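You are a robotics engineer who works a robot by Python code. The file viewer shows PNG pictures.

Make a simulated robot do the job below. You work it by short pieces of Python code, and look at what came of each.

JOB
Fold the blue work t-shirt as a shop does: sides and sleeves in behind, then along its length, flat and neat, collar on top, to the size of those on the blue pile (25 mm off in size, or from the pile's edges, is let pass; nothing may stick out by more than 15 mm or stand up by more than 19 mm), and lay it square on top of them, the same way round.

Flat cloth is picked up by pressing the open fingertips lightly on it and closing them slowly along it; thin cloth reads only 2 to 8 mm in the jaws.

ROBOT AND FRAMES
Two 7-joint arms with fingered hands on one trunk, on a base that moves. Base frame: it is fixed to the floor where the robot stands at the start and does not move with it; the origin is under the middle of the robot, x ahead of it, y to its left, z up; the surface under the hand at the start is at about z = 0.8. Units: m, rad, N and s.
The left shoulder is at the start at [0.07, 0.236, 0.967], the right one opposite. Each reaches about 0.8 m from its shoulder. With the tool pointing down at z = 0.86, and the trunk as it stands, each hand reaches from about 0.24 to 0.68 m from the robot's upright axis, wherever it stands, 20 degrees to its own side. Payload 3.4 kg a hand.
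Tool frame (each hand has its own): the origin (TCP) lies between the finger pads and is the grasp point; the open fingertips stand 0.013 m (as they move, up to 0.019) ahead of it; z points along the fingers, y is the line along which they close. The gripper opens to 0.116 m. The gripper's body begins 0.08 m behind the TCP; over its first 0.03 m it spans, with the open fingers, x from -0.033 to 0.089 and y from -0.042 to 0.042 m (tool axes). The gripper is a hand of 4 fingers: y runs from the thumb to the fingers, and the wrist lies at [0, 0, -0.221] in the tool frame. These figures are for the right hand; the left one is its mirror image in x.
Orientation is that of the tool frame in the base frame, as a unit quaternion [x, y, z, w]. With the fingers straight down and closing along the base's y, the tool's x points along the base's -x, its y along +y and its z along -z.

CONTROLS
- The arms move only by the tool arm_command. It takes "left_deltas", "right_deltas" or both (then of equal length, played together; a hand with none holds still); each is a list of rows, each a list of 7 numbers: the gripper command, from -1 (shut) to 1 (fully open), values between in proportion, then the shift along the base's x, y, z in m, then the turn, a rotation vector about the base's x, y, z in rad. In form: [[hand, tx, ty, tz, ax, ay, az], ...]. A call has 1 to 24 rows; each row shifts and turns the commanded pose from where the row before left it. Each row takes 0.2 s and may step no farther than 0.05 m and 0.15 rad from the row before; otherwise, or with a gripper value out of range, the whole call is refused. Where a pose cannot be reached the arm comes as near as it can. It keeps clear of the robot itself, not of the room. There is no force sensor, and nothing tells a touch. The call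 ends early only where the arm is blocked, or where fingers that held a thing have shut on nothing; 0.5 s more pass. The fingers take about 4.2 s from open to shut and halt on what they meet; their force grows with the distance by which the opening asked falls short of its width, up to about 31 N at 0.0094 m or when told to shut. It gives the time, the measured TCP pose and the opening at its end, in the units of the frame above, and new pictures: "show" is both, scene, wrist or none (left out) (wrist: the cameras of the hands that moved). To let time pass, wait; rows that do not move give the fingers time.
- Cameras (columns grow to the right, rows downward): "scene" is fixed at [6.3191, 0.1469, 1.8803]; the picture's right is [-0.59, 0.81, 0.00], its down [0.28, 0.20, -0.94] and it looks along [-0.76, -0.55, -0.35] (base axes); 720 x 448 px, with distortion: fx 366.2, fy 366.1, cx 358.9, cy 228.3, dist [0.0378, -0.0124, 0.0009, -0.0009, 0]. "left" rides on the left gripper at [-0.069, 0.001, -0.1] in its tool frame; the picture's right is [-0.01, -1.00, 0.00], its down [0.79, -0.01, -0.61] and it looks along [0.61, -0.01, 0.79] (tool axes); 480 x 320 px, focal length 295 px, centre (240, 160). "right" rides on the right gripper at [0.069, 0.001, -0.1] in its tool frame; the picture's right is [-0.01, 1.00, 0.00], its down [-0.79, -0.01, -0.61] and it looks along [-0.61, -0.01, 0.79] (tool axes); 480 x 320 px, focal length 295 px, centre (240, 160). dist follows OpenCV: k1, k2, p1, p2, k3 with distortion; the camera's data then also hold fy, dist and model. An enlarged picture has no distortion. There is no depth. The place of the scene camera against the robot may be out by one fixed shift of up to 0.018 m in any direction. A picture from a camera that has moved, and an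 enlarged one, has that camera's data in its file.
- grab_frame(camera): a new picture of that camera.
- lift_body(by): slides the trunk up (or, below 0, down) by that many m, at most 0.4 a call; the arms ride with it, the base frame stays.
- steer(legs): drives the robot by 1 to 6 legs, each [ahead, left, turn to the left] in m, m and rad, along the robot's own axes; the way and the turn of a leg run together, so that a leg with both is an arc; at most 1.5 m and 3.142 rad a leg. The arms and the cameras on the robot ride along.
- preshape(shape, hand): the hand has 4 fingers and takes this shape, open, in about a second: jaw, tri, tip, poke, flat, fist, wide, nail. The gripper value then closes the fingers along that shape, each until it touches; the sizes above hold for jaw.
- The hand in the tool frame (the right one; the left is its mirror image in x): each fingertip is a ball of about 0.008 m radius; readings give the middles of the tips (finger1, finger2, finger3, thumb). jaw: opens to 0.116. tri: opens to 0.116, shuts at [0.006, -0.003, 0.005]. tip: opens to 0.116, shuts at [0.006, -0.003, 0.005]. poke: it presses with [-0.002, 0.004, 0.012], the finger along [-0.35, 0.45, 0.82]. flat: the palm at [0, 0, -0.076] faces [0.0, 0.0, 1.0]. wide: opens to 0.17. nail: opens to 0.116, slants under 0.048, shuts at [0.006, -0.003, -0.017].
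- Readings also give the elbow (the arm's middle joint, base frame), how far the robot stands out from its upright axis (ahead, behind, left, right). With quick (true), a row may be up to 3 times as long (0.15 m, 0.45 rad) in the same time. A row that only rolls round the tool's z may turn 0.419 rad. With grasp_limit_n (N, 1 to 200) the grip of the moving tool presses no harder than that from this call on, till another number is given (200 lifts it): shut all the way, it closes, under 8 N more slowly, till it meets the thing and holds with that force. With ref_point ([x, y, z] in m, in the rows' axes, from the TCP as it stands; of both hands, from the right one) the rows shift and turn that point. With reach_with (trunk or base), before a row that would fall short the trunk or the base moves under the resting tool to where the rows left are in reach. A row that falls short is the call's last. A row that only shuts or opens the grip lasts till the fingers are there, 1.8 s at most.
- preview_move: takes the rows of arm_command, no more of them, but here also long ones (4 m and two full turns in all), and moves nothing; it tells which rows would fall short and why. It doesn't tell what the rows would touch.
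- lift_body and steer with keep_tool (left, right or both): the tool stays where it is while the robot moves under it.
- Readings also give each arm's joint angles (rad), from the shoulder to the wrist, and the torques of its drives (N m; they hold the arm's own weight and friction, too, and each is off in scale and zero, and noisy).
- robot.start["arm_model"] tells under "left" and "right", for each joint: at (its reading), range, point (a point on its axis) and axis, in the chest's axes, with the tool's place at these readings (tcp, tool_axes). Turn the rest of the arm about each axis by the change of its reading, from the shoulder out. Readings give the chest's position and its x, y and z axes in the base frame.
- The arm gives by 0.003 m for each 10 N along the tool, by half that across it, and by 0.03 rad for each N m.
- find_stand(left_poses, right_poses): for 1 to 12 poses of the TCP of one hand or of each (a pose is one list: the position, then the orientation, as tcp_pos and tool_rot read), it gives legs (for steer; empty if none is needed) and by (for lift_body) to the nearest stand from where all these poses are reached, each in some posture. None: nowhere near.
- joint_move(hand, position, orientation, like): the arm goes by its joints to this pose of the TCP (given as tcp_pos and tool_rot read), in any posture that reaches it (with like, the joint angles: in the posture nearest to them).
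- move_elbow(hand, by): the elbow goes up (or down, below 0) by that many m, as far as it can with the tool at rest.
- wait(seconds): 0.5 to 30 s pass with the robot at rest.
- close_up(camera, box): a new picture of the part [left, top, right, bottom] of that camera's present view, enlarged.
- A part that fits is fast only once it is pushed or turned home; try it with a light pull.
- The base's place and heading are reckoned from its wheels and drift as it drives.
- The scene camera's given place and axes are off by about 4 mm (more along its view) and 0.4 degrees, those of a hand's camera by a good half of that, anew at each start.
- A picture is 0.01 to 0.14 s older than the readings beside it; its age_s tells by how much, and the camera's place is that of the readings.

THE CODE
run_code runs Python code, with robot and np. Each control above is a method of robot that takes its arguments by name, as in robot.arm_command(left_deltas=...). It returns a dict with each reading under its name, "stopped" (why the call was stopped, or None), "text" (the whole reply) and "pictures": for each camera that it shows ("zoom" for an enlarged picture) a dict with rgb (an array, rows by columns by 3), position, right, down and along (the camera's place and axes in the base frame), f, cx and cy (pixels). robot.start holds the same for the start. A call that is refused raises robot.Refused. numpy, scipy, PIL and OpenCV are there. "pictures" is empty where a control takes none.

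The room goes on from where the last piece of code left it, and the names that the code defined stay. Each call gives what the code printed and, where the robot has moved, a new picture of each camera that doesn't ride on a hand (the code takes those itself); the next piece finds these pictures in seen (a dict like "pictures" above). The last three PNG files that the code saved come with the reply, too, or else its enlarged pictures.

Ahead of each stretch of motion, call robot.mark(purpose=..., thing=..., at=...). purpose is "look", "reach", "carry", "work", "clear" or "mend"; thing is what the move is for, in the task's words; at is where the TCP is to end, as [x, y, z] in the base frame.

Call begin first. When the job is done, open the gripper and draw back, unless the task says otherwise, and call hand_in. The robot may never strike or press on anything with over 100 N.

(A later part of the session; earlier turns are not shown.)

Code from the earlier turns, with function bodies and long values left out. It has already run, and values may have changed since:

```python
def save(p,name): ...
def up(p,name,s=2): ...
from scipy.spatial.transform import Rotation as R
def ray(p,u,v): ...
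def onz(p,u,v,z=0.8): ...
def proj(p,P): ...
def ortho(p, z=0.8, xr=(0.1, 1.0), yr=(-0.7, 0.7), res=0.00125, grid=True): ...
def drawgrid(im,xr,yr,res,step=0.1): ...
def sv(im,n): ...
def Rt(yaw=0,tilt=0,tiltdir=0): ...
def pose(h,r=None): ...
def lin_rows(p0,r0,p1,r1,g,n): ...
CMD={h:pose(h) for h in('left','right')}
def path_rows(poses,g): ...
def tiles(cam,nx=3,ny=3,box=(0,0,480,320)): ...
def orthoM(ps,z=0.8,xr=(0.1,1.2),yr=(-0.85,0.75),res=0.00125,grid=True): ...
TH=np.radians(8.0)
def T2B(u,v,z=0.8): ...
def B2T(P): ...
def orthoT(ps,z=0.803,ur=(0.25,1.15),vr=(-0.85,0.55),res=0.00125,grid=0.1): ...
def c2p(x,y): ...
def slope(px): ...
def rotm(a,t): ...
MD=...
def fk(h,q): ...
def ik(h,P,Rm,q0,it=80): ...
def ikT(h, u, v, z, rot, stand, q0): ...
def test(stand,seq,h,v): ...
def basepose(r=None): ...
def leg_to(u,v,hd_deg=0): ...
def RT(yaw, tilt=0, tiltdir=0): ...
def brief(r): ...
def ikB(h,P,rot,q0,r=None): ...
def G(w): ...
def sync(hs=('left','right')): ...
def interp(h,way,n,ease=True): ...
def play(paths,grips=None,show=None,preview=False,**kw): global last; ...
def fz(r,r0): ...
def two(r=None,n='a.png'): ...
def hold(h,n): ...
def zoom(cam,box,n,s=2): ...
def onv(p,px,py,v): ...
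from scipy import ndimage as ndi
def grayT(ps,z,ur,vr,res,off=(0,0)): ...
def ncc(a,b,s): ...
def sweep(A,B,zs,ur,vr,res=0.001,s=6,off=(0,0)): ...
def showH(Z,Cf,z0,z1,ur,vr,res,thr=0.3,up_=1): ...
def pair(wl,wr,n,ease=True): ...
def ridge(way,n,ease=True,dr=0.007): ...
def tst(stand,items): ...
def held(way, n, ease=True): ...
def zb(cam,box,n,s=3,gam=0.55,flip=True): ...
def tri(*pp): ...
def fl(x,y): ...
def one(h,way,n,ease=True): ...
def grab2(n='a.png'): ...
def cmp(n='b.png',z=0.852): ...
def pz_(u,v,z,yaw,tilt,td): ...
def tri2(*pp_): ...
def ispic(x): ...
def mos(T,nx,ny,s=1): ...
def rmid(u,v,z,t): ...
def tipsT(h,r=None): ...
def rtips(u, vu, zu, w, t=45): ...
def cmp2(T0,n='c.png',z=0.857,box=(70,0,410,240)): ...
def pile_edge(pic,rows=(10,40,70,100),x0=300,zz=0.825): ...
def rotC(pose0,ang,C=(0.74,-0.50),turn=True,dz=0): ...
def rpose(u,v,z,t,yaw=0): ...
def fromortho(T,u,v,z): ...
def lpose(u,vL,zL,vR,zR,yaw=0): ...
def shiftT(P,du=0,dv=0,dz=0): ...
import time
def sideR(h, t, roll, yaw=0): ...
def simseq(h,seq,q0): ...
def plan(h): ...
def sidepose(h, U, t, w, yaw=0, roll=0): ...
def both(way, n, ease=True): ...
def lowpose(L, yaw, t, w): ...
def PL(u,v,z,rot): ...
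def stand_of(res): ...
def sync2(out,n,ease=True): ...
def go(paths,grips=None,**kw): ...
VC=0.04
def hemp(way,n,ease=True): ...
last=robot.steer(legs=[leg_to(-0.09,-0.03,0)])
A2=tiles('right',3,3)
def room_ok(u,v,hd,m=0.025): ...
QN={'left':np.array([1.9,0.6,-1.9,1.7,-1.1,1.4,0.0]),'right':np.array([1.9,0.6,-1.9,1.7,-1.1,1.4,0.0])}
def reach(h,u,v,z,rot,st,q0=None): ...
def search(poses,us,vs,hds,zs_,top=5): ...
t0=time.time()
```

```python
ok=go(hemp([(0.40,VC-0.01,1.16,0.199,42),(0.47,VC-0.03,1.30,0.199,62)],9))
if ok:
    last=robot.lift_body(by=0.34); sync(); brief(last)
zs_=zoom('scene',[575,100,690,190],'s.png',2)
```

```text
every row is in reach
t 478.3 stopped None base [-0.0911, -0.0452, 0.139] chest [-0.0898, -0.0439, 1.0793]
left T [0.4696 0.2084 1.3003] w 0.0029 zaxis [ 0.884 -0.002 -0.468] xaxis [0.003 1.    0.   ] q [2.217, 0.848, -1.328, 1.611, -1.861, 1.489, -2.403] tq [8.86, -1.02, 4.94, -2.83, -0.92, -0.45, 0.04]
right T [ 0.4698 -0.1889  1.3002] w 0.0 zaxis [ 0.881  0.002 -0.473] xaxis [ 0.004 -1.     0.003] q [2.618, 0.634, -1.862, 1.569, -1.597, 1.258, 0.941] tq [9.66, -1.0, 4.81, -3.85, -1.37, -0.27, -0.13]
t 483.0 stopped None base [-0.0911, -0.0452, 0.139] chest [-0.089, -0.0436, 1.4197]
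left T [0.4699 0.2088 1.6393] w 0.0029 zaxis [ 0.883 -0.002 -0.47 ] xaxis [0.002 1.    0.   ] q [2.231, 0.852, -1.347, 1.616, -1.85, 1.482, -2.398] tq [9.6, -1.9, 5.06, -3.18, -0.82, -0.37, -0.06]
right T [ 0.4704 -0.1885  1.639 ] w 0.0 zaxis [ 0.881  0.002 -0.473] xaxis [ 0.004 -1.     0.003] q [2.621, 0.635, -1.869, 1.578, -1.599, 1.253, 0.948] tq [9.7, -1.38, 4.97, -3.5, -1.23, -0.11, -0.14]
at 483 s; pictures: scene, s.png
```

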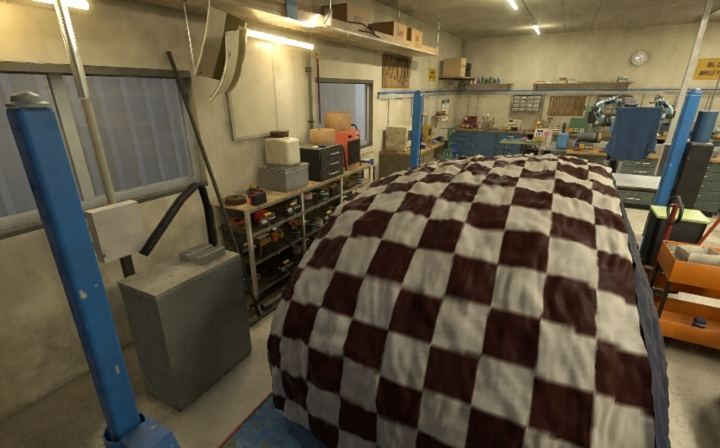

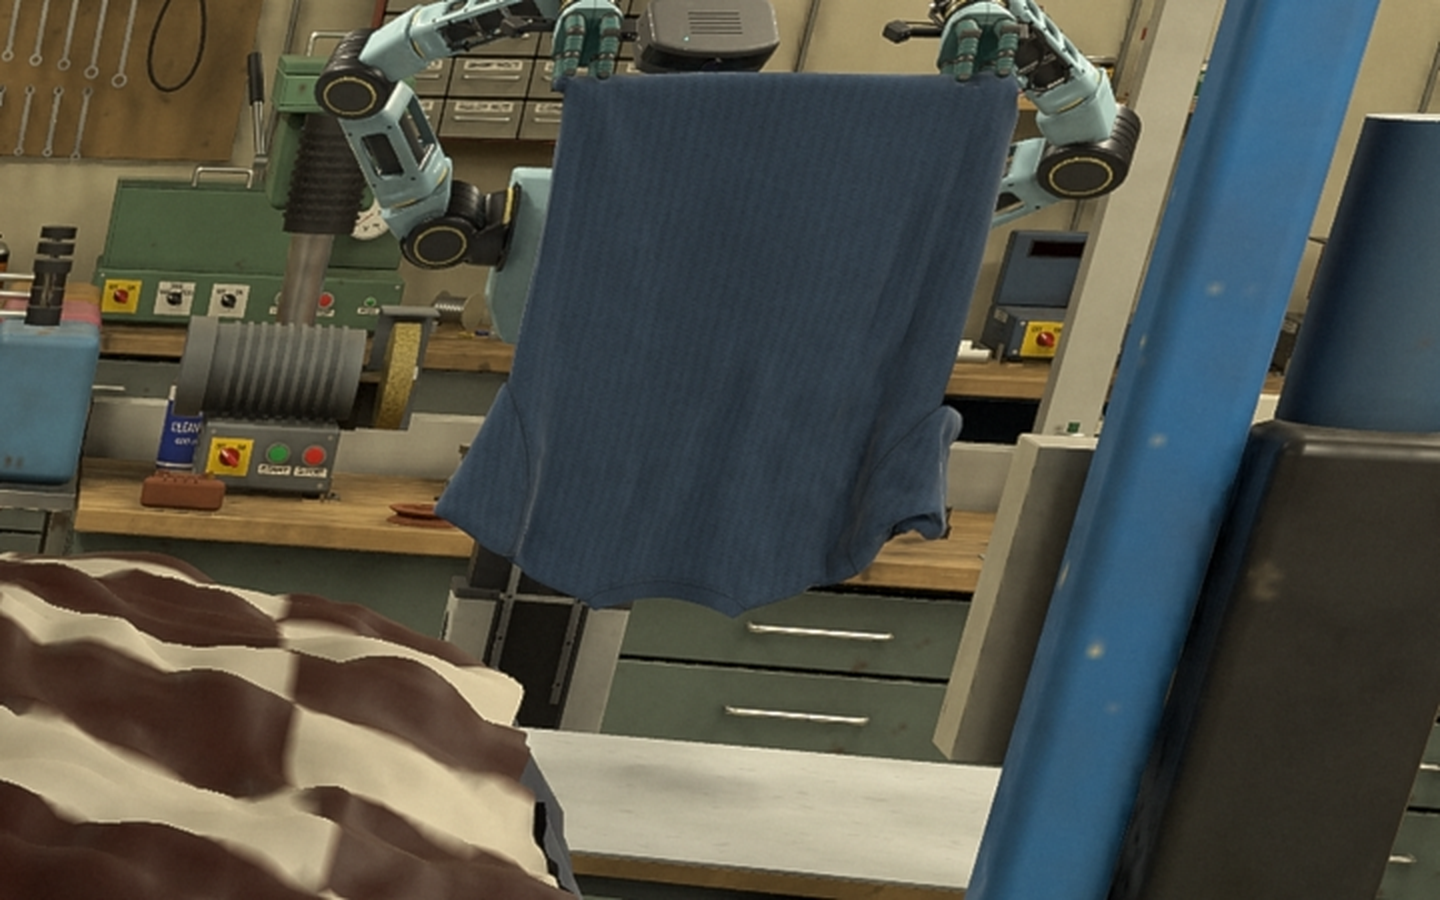

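```python
z1=zoom('scene',[598,130,664,166],'s.png',2)
pp=grab2('a.png')
```

```text
at 484 s; pictures: s.png, a.png
```

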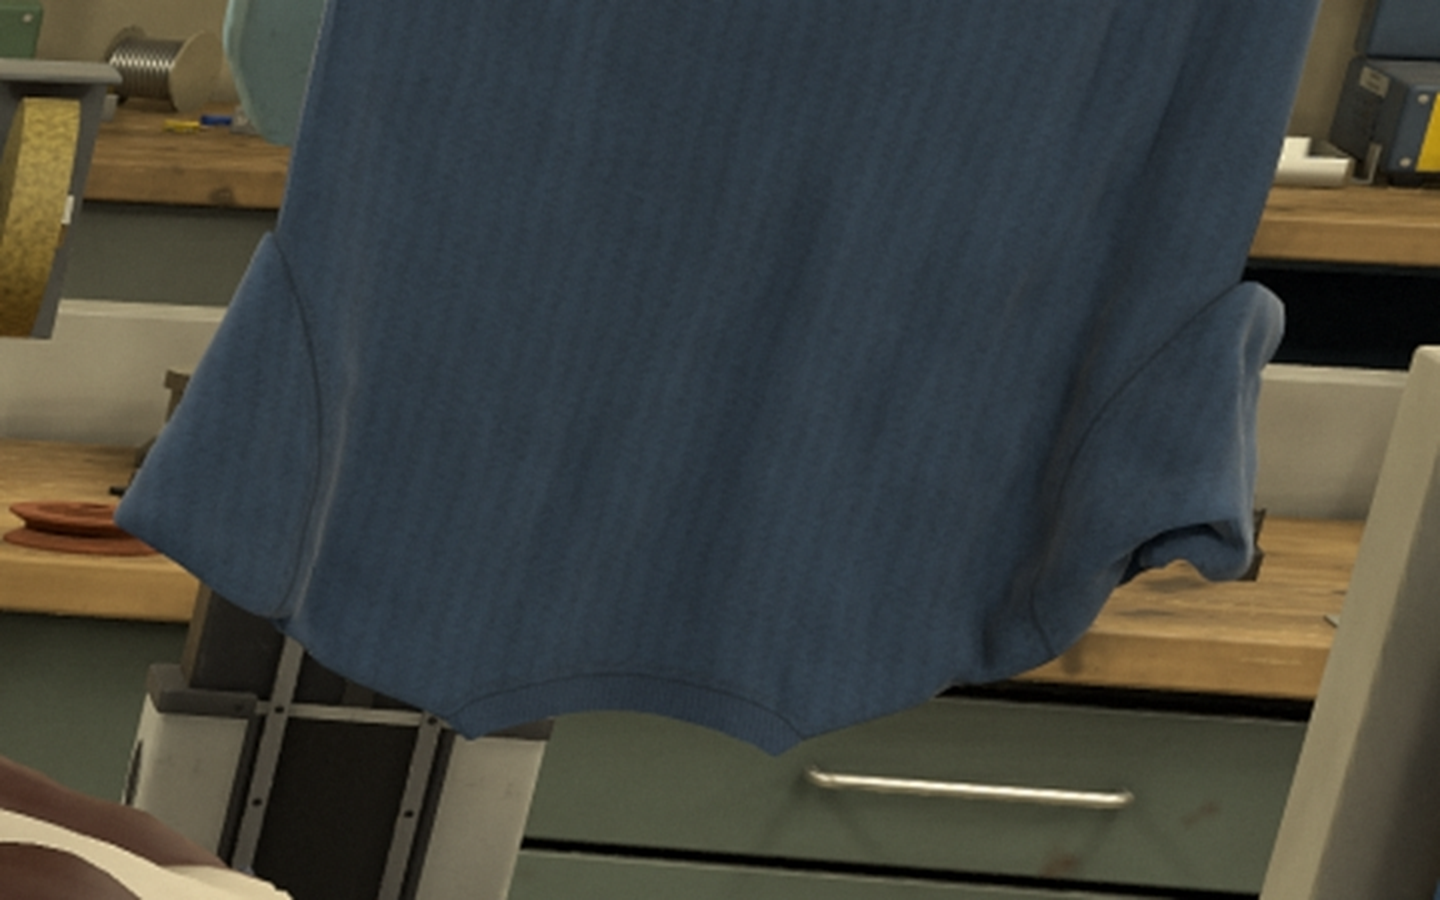

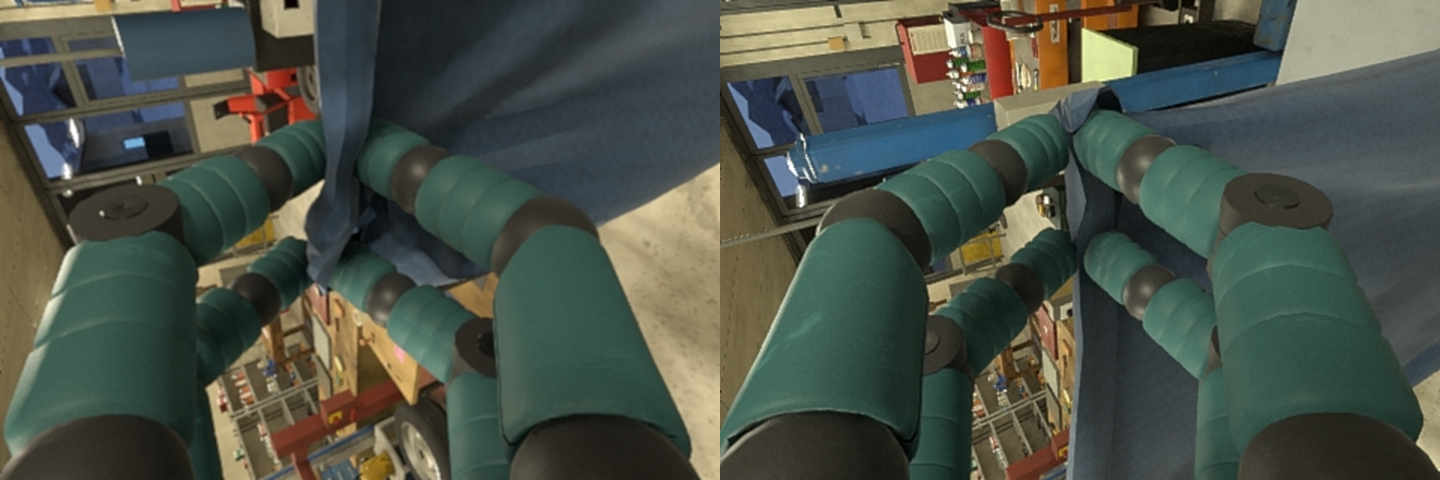

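```python
UC=0.655
def laypose(k,t):
    v=0.45-0.73*k; z=1.48-0.655*k
    return [('right',UC+0.199,v,z,Rt(180,t,90)),('left',UC-0.199,v,z,Rt(0,t,90))]
res={}
ks=np.linspace(0,1,11)
for u in(0.15,0.22,0.28):
  for v in(-0.45,-0.35,-0.25,-0.15,-0.05,0.05,0.12):
    for hd in(10,25,40,55,70):
      if not room_ok(u,v,hd): continue
      for cz in(1.15,1.28,1.42):
        row=[]
        for k in ks:
            okk=[t for t in(0,30,60,85) if all(reach(h,a,b,c,r,(u,v,hd,cz)) is not None for h,a,b,c,r in laypose(k,t))]
            row.append(okk)
        res[(u,v,hd,cz)]=row
sc_=sorted(res,key=lambda s:-sum(len(x)>0 for x in res[s])-0.01*sum(len(x) for x in res[s]))
for s in sc_[:6]: print(s,res[s])
print()
for s in [s for s in sc_ if res[s][0]][:6]: print(s,res[s])
print()
for s in [s for s in sc_ if res[s][-1]][:6]: print(s,res[s])
```

```text
(0.28, -0.15, 40, 1.42) [[], [], [60, 85], [30, 60, 85], [30], [0], [0], [30], [0], [0], []]
(0.22, -0.25, 55, 1.42) [[], [], [], [60, 85], [30, 60, 85], [30, 60], [0, 30], [0, 30], [0], [0], []]
(0.22, -0.25, 70, 1.42) [[], [], [60, 85], [30, 60, 85], [30, 60], [0, 30], [0], [0], [0], [], []]
(0.28, -0.25, 40, 1.42) [[], [], [], [], [60, 85], [30, 60], [30, 60], [0, 30], [0, 30], [0], [0]]
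(0.22, -0.35, 55, 1.28) [[], [], [], [], [85], [60, 85], [30, 60], [0, 30], [0, 30], [0], [0]]
(0.22, -0.35, 55, 1.15) [[], [], [], [], [85], [60, 85], [30, 60, 85], [0, 30], [0, 30], [0], []]

(0.22, -0.05, 55, 1.42) [[85], [60, 85], [30, 60], [0, 30], [0], [0], [], [], [], [], []]
(0.22, -0.05, 70, 1.42) [[60, 85], [30, 60, 85], [30, 60], [0, 30], [0], [], [], [], [], [], []]
(0.22, 0.05, 55, 1.42) [[60, 85], [30, 60, 85], [0, 30], [0], [0], [], [], [], [], [], []]
(0.22, -0.05, 70, 1.28) [[85], [60, 85], [30, 60], [0, 30], [0], [], [], [], [], [], []]
(0.22, 0.05, 40, 1.42) [[85], [60, 85], [30, 60], [0, 30], [0], [], [], [], [], [], []]
(0.22, 0.05, 55, 1.28) [[85], [60, 85], [30], [0], [0], [], [], [], [], [], []]

(0.28, -0.25, 40, 1.42) [[], [], [], [], [60, 85], [30, 60], [30, 60], [0, 30], [0, 30], [0], [0]]
(0.22, -0.35, 55, 1.28) [[], [], [], [], [85], [60, 85], [30, 60], [0, 30], [0, 30], [0], [0]]
(0.28, -0.35, 40, 1.28) [[], [], [], [], [], [60, 85], [30, 60, 85], [30], [0], [0], [0, 30]]
(0.22, -0.25, 40, 1.28) [[], [], [], [], [85], [60, 85], [30, 60], [0, 30], [0], [], [0]]
(0.28, -0.25, 40, 1.28) [[], [], [], [85], [60, 85], [30, 60], [0, 30], [0], [], [], [0]]
(0.22, -0.45, 55, 1.15) [[], [], [], [], [], [], [60, 85], [30, 60, 85], [30, 60], [0, 30], [0]]
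at 484 s; pictures: none, as the robot has not moved
```

```python
def chk(st,v,z,t,uc=UC):
    o=[]
    for h,u,rot in(('right',uc+0.199,Rt(180,t,90)),('left',uc-0.199,Rt(0,t,90))):
        r=reach(h,u,v,z,rot,st)
        if r is None:
            Rz=R.from_euler('z',-st[2],degrees=True); P=Rz.apply([u-st[0],v-st[1],z-st[3]]); W=P-0.221*(Rz*rot).apply([0,0,1])
            o.append('X W=%s'%W.round(2))
        else: o.append('%.2f/%.2f'%(r[2],r[1]))
    return o
for hd in(45,52):
  A=(0.245,-0.01,hd,1.42); B=(0.245,-0.29,hd,1.42); B2_=(0.245,-0.29,hd,1.25)
  print(hd,room_ok(*A[:3]))
  for st,v,z,t in[(A,0.44,1.52,70),(A,0.42,1.46,65),(A,0.33,1.35,45),(A,0.28,1.22,35),(A,0.28,1.18,30),(B,0.0,1.18,30),(B2_,0.0,1.01,30),(B2_,-0.15,0.92,15),(B2_,-0.28,0.825,10),(B2_,-0.28,0.825,0),(B,-0.28,0.825,0)]:
    print('  ',st,v,z,t,chk(st,v,z,t))
```

```text
45 True
   (0.245, -0.01, 45, 1.42) 0.44 1.52 70 ['X W=[ 0.6  -0.26  0.18]', '0.38/0.13']
   (0.245, -0.01, 45, 1.42) 0.42 1.46 65 ['0.54/0.88', '0.36/0.18']
   (0.245, -0.01, 45, 1.42) 0.33 1.35 45 ['0.51/0.98', '0.34/0.31']
   (0.245, -0.01, 45, 1.42) 0.28 1.22 35 ['0.49/1.02', '0.33/0.40']
   (0.245, -0.01, 45, 1.42) 0.28 1.18 30 ['0.50/1.00', '0.34/0.40']
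   (0.245, -0.29, 45, 1.42) 0.0 1.18 30 ['0.50/1.00', '0.34/0.40']
   (0.245, -0.29, 45, 1.25) 0.0 1.01 30 ['0.50/1.00', '0.34/0.40']
   (0.245, -0.29, 45, 1.25) -0.15 0.92 15 ['0.46/0.92', 'X W=[ 0.21 -0.09 -0.12]']
   (0.245, -0.29, 45, 1.25) -0.28 0.825 10 ['0.46/0.97', 'X W=[ 0.13 -0.17 -0.21]']
   (0.245, -0.29, 45, 1.25) -0.28 0.825 0 ['0.46/0.92', '0.44/0.12']
   (0.245, -0.29, 45, 1.42) -0.28 0.825 0 ['X W=[ 0.44 -0.42 -0.37]', '0.54/0.07']
52 True
   (0.245, -0.01, 52, 1.42) 0.44 1.52 70 ['0.54/0.94', '0.40/0.19']
   (0.245, -0.01, 52, 1.42) 0.42 1.46 65 ['0.52/1.11', '0.38/0.23']
   (0.245, -0.01, 52, 1.42) 0.33 1.35 45 ['0.48/0.98', '0.37/0.34']
   (0.245, -0.01, 52, 1.42) 0.28 1.22 35 ['0.46/1.00', '0.36/0.36']
   (0.245, -0.01, 52, 1.42) 0.28 1.18 30 ['0.47/1.02', '0.36/0.40']
   (0.245, -0.29, 52, 1.42) 0.0 1.18 30 ['0.47/1.02', '0.36/0.40']
   (0.245, -0.29, 52, 1.25) 0.0 1.01 30 ['0.47/1.02', '0.36/0.40']
   (0.245, -0.29, 52, 1.25) -0.15 0.92 15 ['0.44/0.87', 'X W=[ 0.2  -0.12 -0.12]']
   (0.245, -0.29, 52, 1.25) -0.28 0.825 10 ['0.44/0.88', 'X W=[ 0.11 -0.18 -0.21]']
   (0.245, -0.29, 52, 1.25) -0.28 0.825 0 ['0.44/0.92', '0.45/0.06']
   (0.245, -0.29, 52, 1.42) -0.28 0.825 0 ['0.54/0.88', 'X W=[ 0.14 -0.16 -0.37]']
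at 484 s; pictures: none, as the robot has not moved
```

```python
robot.mark(purpose='mend',thing='blue work t-shirt: lay it out flat, face down, along the table',at=T2B(0.854,-0.28,0.825).tolist())
last=robot.steer(legs=[leg_to(0.24,-0.01,52)]); sync(); brief(last); print(last['stopped'])
def hemv(way,n,ease=True):
    # way: u,v,z,yaw(0 = hem along v, 90 = hem along u),tilt
    L=[];Rr=[]
    for u,v,z,a,t in way:
        s,c=np.sin(np.radians(a)),np.cos(np.radians(a))
        L.append((T2B(u-0.199*s,v+0.199*c,z),RT(a-90,t,a))); Rr.append((T2B(u+0.199*s,v-0.199*c,z),RT(a+90,t,a)))
    return sync2({'left':L,'right':Rr},n,ease)
go(hemv([(0.61,0.46,1.59,71,64),(UC,0.445,1.53,90,68)],9))
zs_=zoom('scene',[585,100,700,195],'s.png',2); pp=grab2('a.png')
```

```text
t 487.6 stopped None base [0.2249, 0.025, 1.107] chest [0.2277, 0.028, 1.4197]
left T [0.3543 0.5966 1.6392] w 0.0029 zaxis [ 0.505  0.723 -0.471] xaxis [-0.82   0.572 -0.001] q [2.231, 0.852, -1.347, 1.613, -1.85, 1.48, -2.4] tq [9.92, -1.31, 5.67, -2.75, -0.78, -0.32, 0.07]
right T [0.6809 0.3703 1.6391] w 0.0 zaxis [ 0.501  0.725 -0.472] xaxis [ 0.823 -0.568  0.002] q [2.621, 0.634, -1.869, 1.574, -1.597, 1.255, 0.948] tq [10.81, -1.1, 5.26, -3.15, -1.3, -0.1, -0.13]
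None
every row is in reach
t 489.9 stopped None base [0.2249, 0.0251, 1.107] chest [0.2295, 0.0267, 1.4196]
left T [0.4562 0.4425 1.5311] w 0.0032 zaxis [-0.002  0.93  -0.368] xaxis [-1.    -0.001  0.001] q [2.459, 0.14, -1.805, 1.677, -1.824, 1.897, -1.295] tq [8.13, 3.46, 3.87, -4.48, -0.64, 0.48, 0.03]
right T [0.8543 0.4431 1.53  ] w 0.0 zaxis [ 0.001  0.926 -0.377] xaxis [ 1.    -0.004 -0.005] q [1.955, 0.756, -1.569, 0.946, -0.998, 0.853, -0.496] tq [14.97, -1.39, 6.23, 0.8, -0.04, -1.42, -0.15]
at 491 s; pictures: scene, s.png, a.png
```

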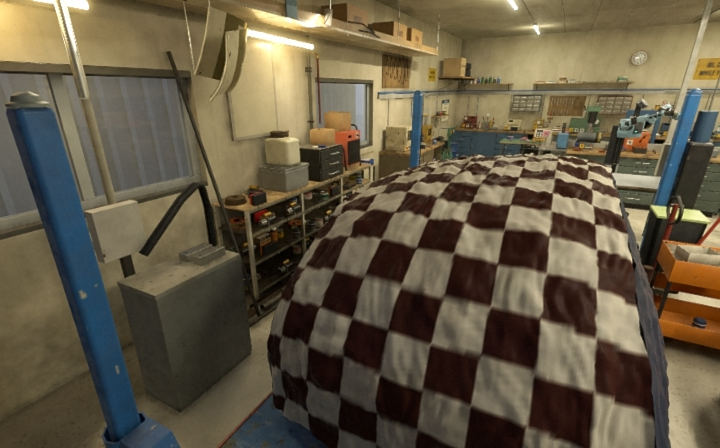

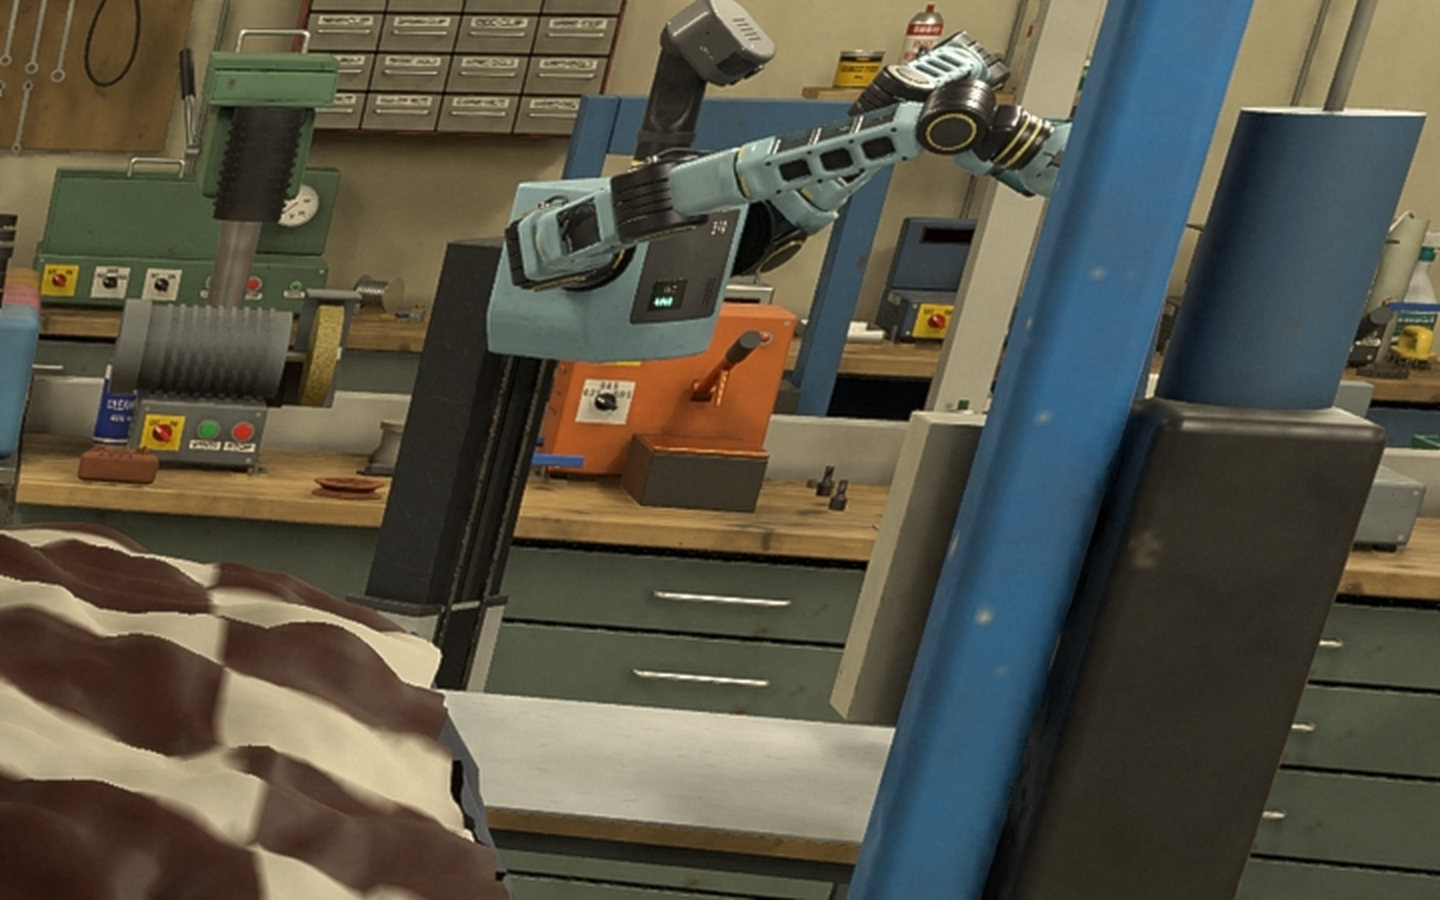

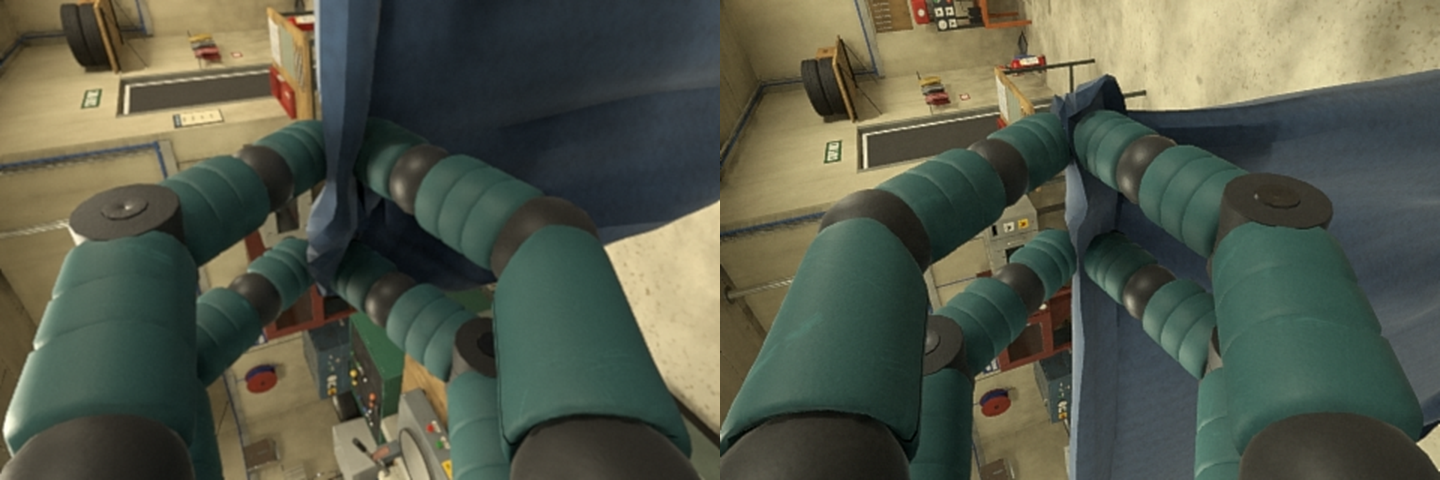

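```python
go(hemv([(UC,0.415,1.475,90,62),(UC,0.35,1.385,90,48),(UC,0.275,1.26,90,30)],10))
zs_=zoom('scene',[595,125,685,195],'s.png',2); pp=grab2('a.png')
```

```text
every row is in reach
t 496.2 stopped None base [0.2249, 0.025, 1.107] chest [0.2301, 0.0257, 1.4201]
left T [0.4566 0.272  1.2608] w 0.0032 zaxis [-0.002  0.502 -0.865] xaxis [-1.    -0.002  0.001] q [2.201, -0.072, -1.847, 1.904, -1.382, 1.51, -0.684] tq [8.19, 4.44, 4.83, -2.45, 0.02, 0.47, 0.0]
right T [0.8542 0.2726 1.2596] w 0.0 zaxis [-0.005  0.5   -0.866] xaxis [ 1.     0.001 -0.006] q [1.885, 1.183, -1.878, 1.499, -1.276, 1.068, -0.353] tq [11.59, -3.24, 7.82, -0.12, -0.16, -0.61, -0.16]
at 497 s; pictures: scene, s.png, a.png
```

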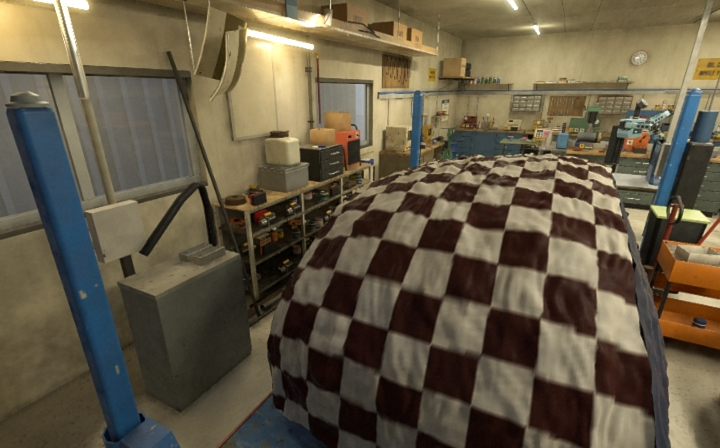

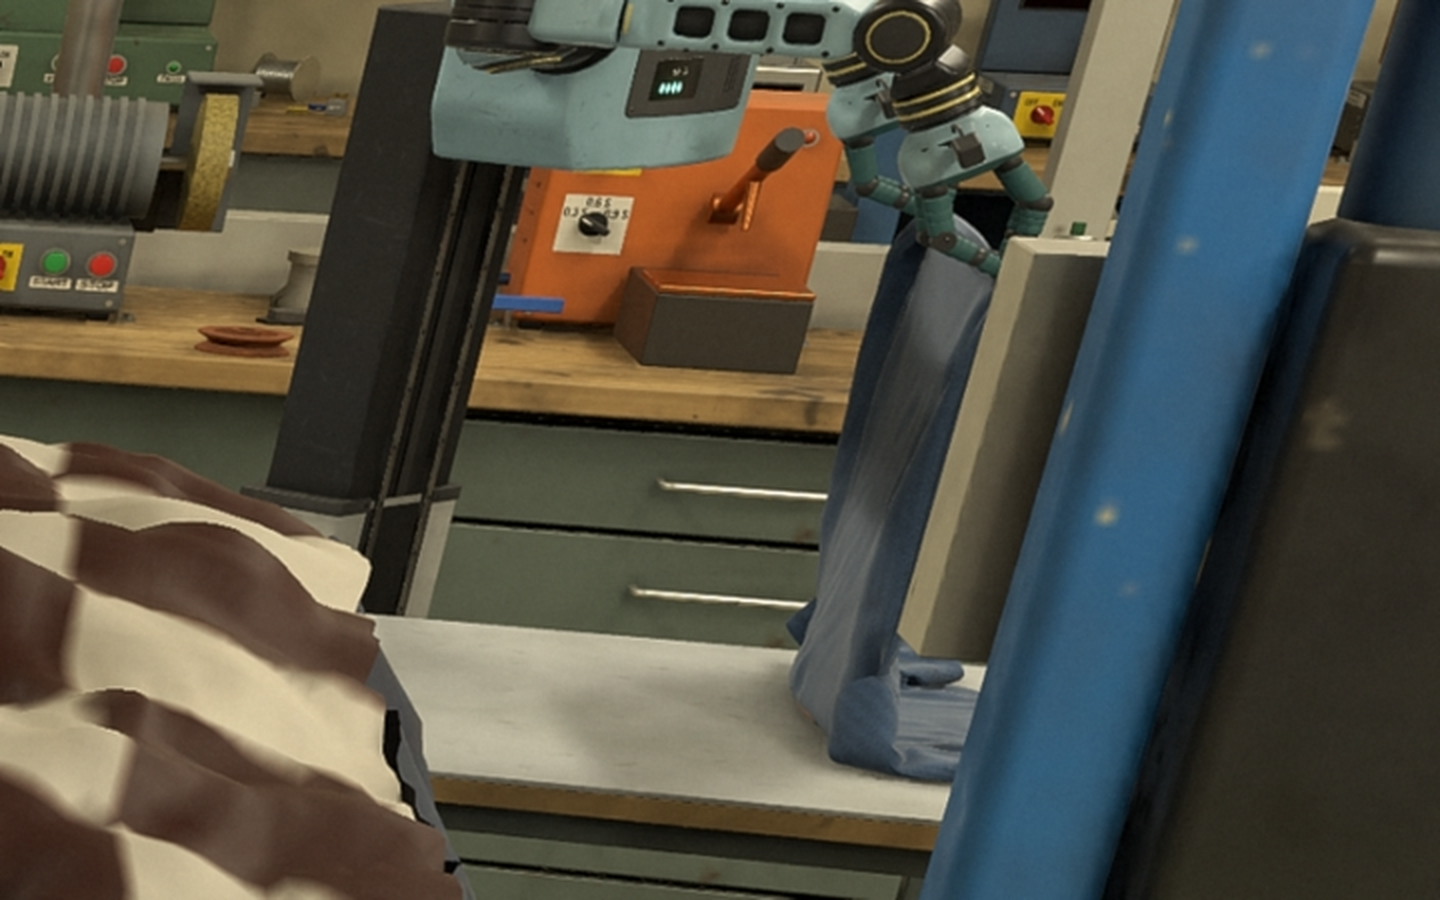

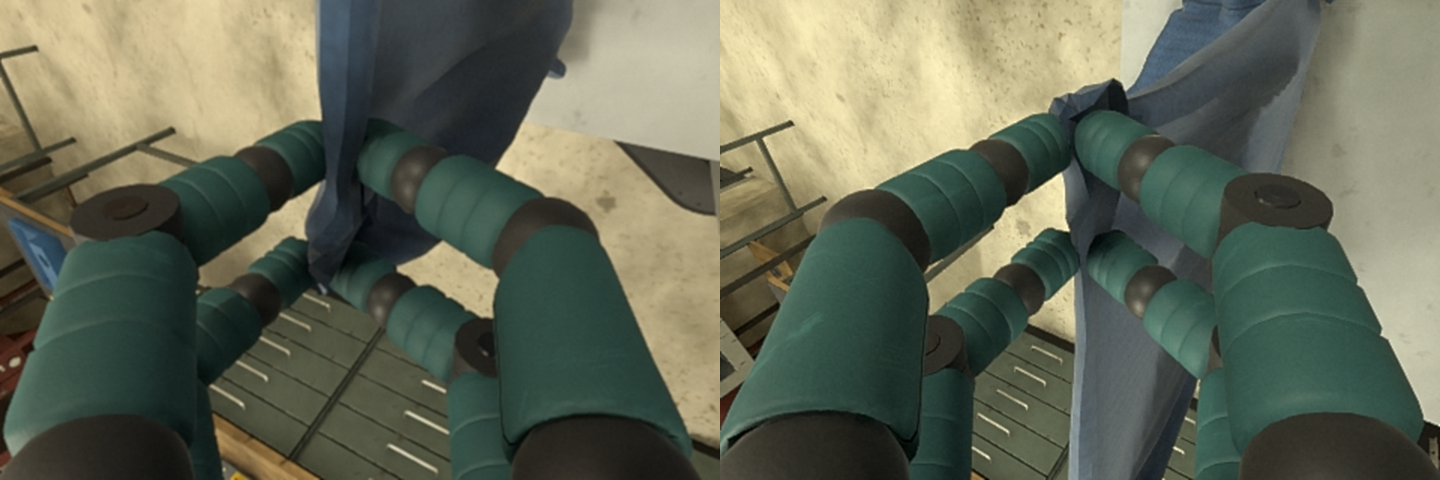

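```python
def edge_pts(pic,pts,axis,half=8,z=0.8):
    g=pic['rgb'].astype(float); s=g[...,0]-g[...,2]   # floor is yellow, table grey
    out=[]
    for x,y in pts:
        if axis=='y': r=s[y-half:y+half+1,x-2:x+3].mean(1)
        else: r=s[y-2:y+3,x-half:x+half+1].mean(0)
        k=np.abs(np.gradient(ndi.gaussian_filter1d(r,1))); i=int(k.argmax()); 
        o=i-half
        out.append(B2T(onz(pic,x+0.5+(o if axis=='x' else 0),y+0.5+(o if axis=='y' else 0),z))[:2].round(4).tolist())
    return out
print(edge_pts(pp['left'],[(365,84),(390,88),(410,93)],'y'))
print(edge_pts(pp['right'],[(267,8),(267,25),(267,45)],'x'))
print(B2T(np.r_[basepose()[:2],0]),np.degrees(basepose()[2]-TH))
sv(orthoT([pp['left'],pp['right']],0.8,(0.2,1.1),(-0.1,0.6),0.001,0.05),'o.png')
```

```text
[[0.3139, 0.2772], [0.314, 0.2353], [0.3091, 0.2019]]
[[0.8148, 0.476], [0.7855, 0.4766], [0.7485, 0.477]]
[ 0.22619062 -0.00654333  0.        ] 55.426427920982135
at 497 s; pictures: o.png
```

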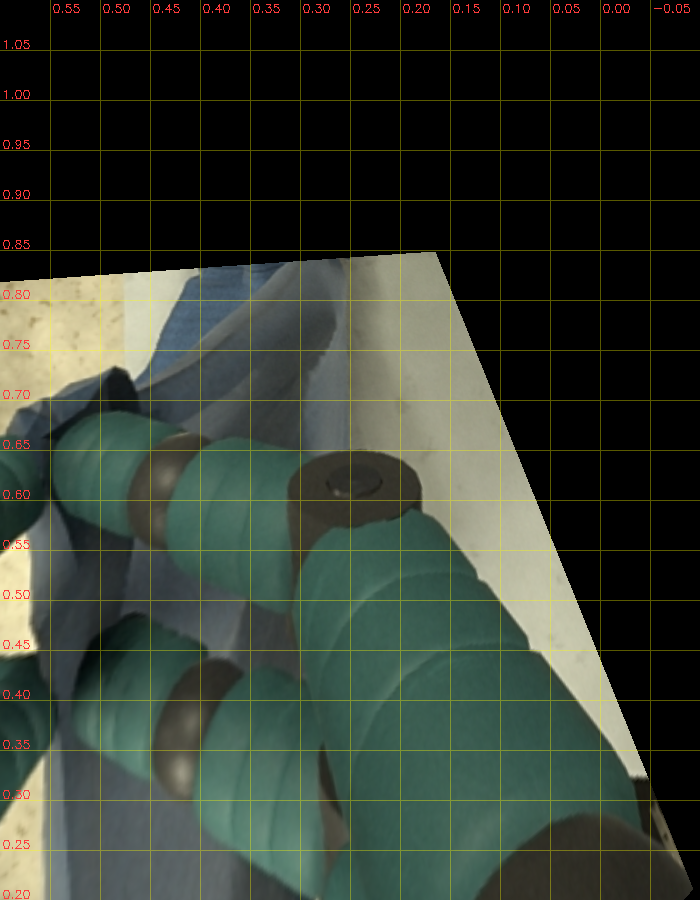

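```python
hd=np.degrees(basepose()[2]-TH)
last=robot.steer(legs=[leg_to(0.226,-0.20,hd)]); print(last['stopped'])
if not last['stopped']:
    last=robot.lift_body(by=-0.19); print(last['stopped'])
    last=robot.steer(legs=[leg_to(0.226,-0.385,hd)]); print(last['stopped'])
sync(); brief(last); print(B2T(np.r_[basepose()[:2],0]),np.degrees(basepose()[2]-TH))
zs_=zoom('scene',[575,135,675,200],'s.png',2); pp=grab2('a.png')
```

```text
None
None
None
t 507.9 stopped None base [0.282, -0.3479, 1.107] chest [0.2837, -0.3486, 1.2308]
left T [ 0.4579 -0.1055  1.0708] w 0.0032 zaxis [-0.002  0.502 -0.865] xaxis [-1.    -0.002  0.001] q [2.197, -0.073, -1.848, 1.902, -1.386, 1.511, -0.684] tq [9.12, 3.25, 4.93, -2.96, 0.08, 0.52, 0.01]
right T [ 0.8551 -0.1044  1.0695] w 0.0 zaxis [-0.005  0.5   -0.866] xaxis [ 1.    -0.001 -0.006] q [1.88, 1.182, -1.873, 1.497, -1.278, 1.068, -0.353] tq [12.47, -2.47, 7.83, 0.67, -0.24, -0.65, -0.15]
[ 0.23083727 -0.38376108  0.        ] 55.426427920982135
at 508 s; pictures: scene, s.png, a.png
```

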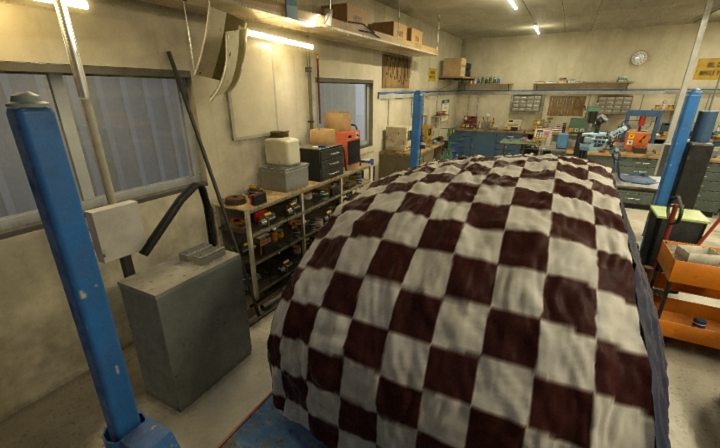

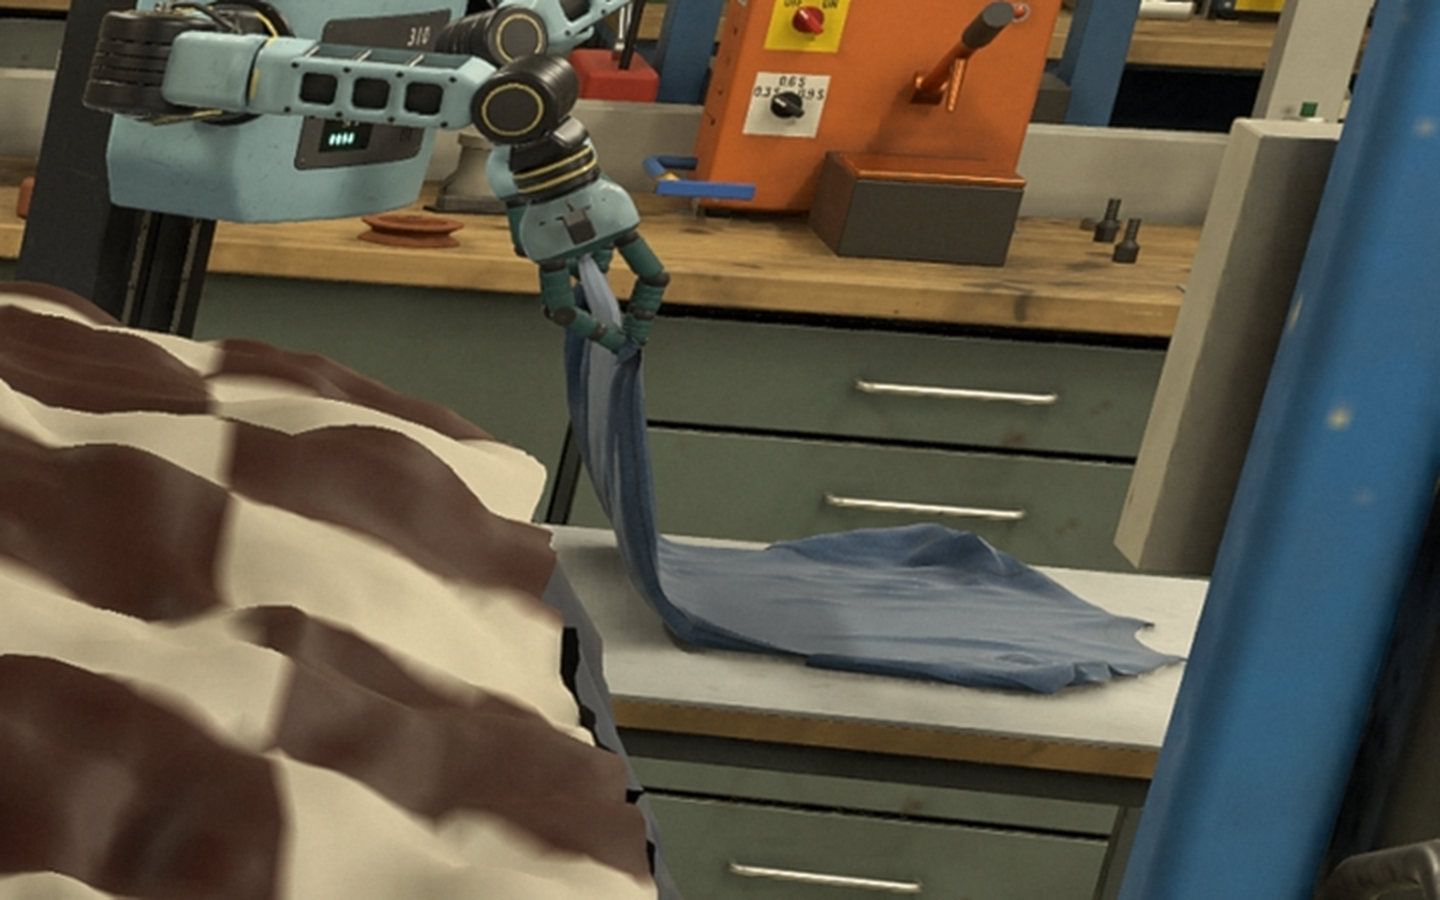

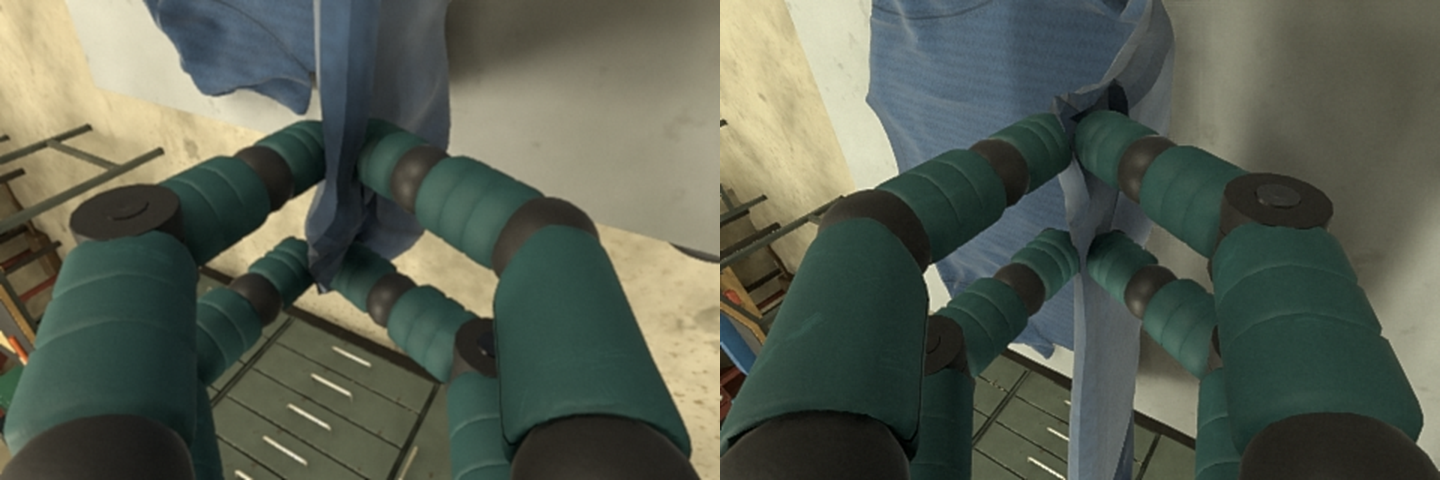

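```python
go(hemv([(UC,-0.185,0.965,90,14),(UC,-0.25,0.87,90,6),(UC,-0.278,0.824,90,4)],10))
zs_=zoom('scene',[590,160,680,205],'s.png',2); pp=grab2('a.png')
```

```text
every row is in reach
t 510.9 stopped None base [0.282, -0.348, 1.107] chest [0.2837, -0.3492, 1.2311]
left T [ 0.4557 -0.2778  0.8244] w 0.0032 zaxis [-0.001  0.068 -0.998] xaxis [-1.     0.001  0.001] q [1.316, -0.298, -2.021, 1.655, -1.895, 1.292, -0.469] tq [6.63, -1.8, 5.38, 1.01, 0.27, -0.01, 0.02]
right T [ 0.8529 -0.2779  0.8243] w 0.0 zaxis [ 0.001  0.07  -0.998] xaxis [1.    0.001 0.001] q [1.571, 1.26, -2.162, 1.506, -1.499, 0.913, -0.389] tq [9.48, -0.83, 5.95, 0.31, -0.49, -0.18, -0.08]
at 511 s; pictures: scene, s.png, a.png
```

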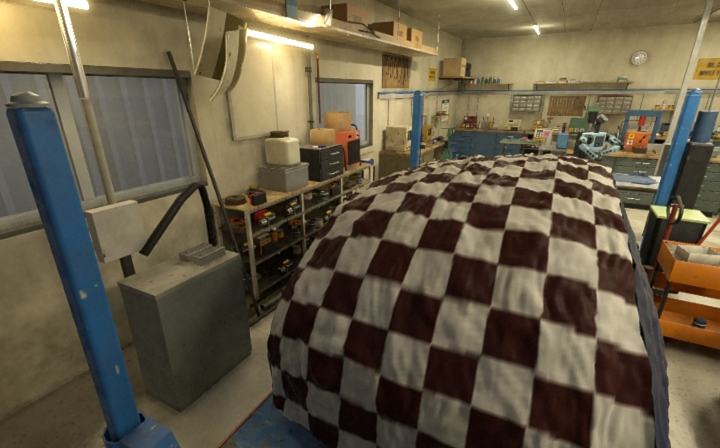

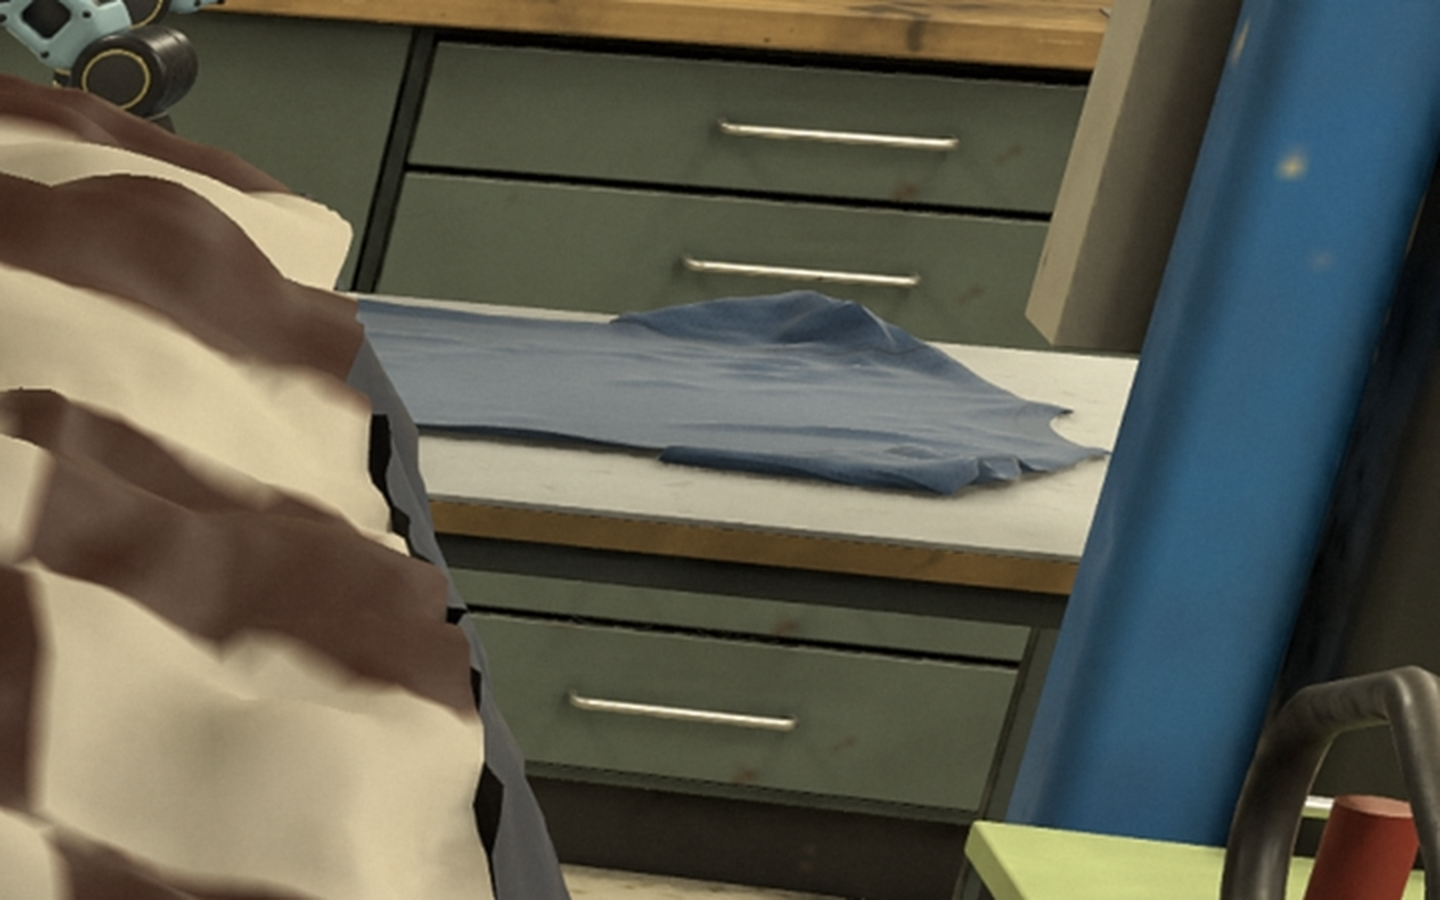

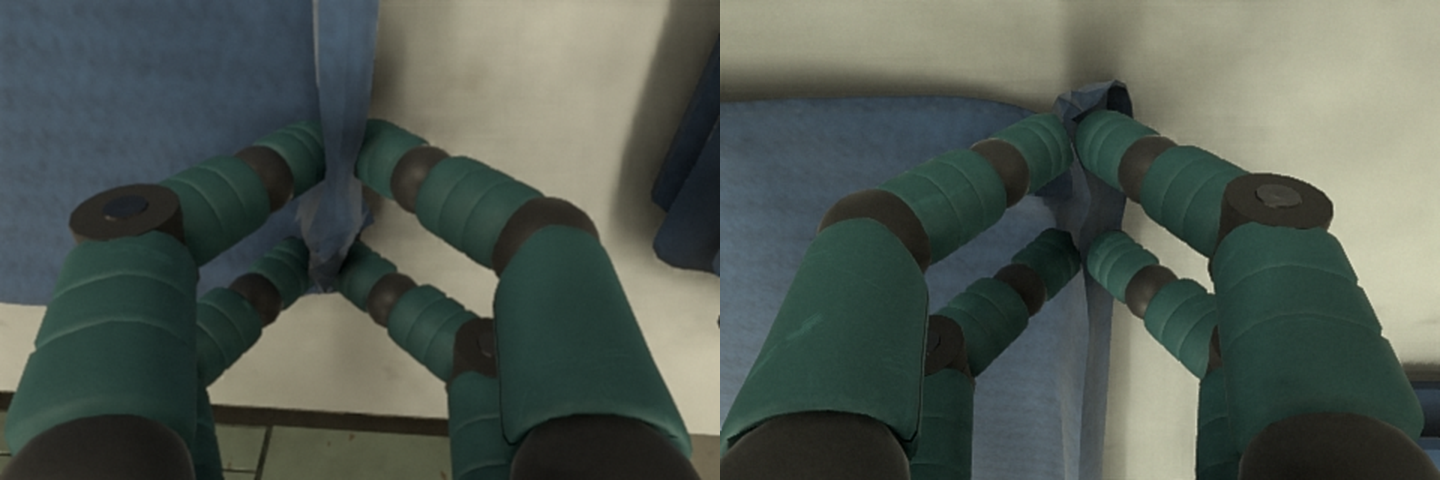

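```python
robot.mark(purpose='mend',thing='blue work t-shirt: let go of the hem',at=T2B(0.854,-0.25,1.0).tolist())
a=hemv([(UC,-0.281,0.820,90,3)],3,False); C0=dict(CMD)
for h in a: CMD[h]=a[h][-1]
b=hemv([(UC,-0.293,0.820,90,2)],4,False)
for h in a: CMD[h]=b[h][-1]
c=hemv([(UC,-0.295,0.86,90,2),(UC,-0.24,0.95,90,10)],6)
CMD.update(C0)
pth={h:a[h]+b[h][1:]+c[h][1:] for h in a}
gs=[G(0.04)]*9+[G(0.06)]*4
go(pth,{'left':gs,'right':gs})
pp=grab2('a.png')
TL=tiles('left',2,2);TR=tiles('right',2,2)
sv(np.hstack([orthoT(TL,0.803,(0.3,1.0),(-0.42,0.0),0.0007,0.05),orthoT(TR,0.803,(0.3,1.0),(-0.42,0.0),0.0007,0.05)]),'o.png')
```

```text
every row is in reach
t 514.7 stopped None base [0.282, -0.348, 1.107] chest [0.2837, -0.3492, 1.2317]
left T [ 0.4544 -0.2397  0.9495] w 0.0594 zaxis [-0.004  0.17  -0.985] xaxis [-1.    -0.001  0.004] q [1.496, -0.188, -1.731, 1.861, -1.761, 1.606, -0.471] tq [7.75, -0.28, 6.4, 0.28, -0.04, 0.05, 0.05]
right T [ 0.8518 -0.2394  0.95  ] w 0.0601 zaxis [-0.002  0.17  -0.985] xaxis [ 1.    -0.001 -0.002] q [1.765, 1.382, -1.977, 1.662, -1.496, 1.19, -0.351] tq [8.67, -3.02, 7.42, 2.1, 0.07, -0.16, -0.08]
at 515 s; pictures: scene, a.png, o.png
```

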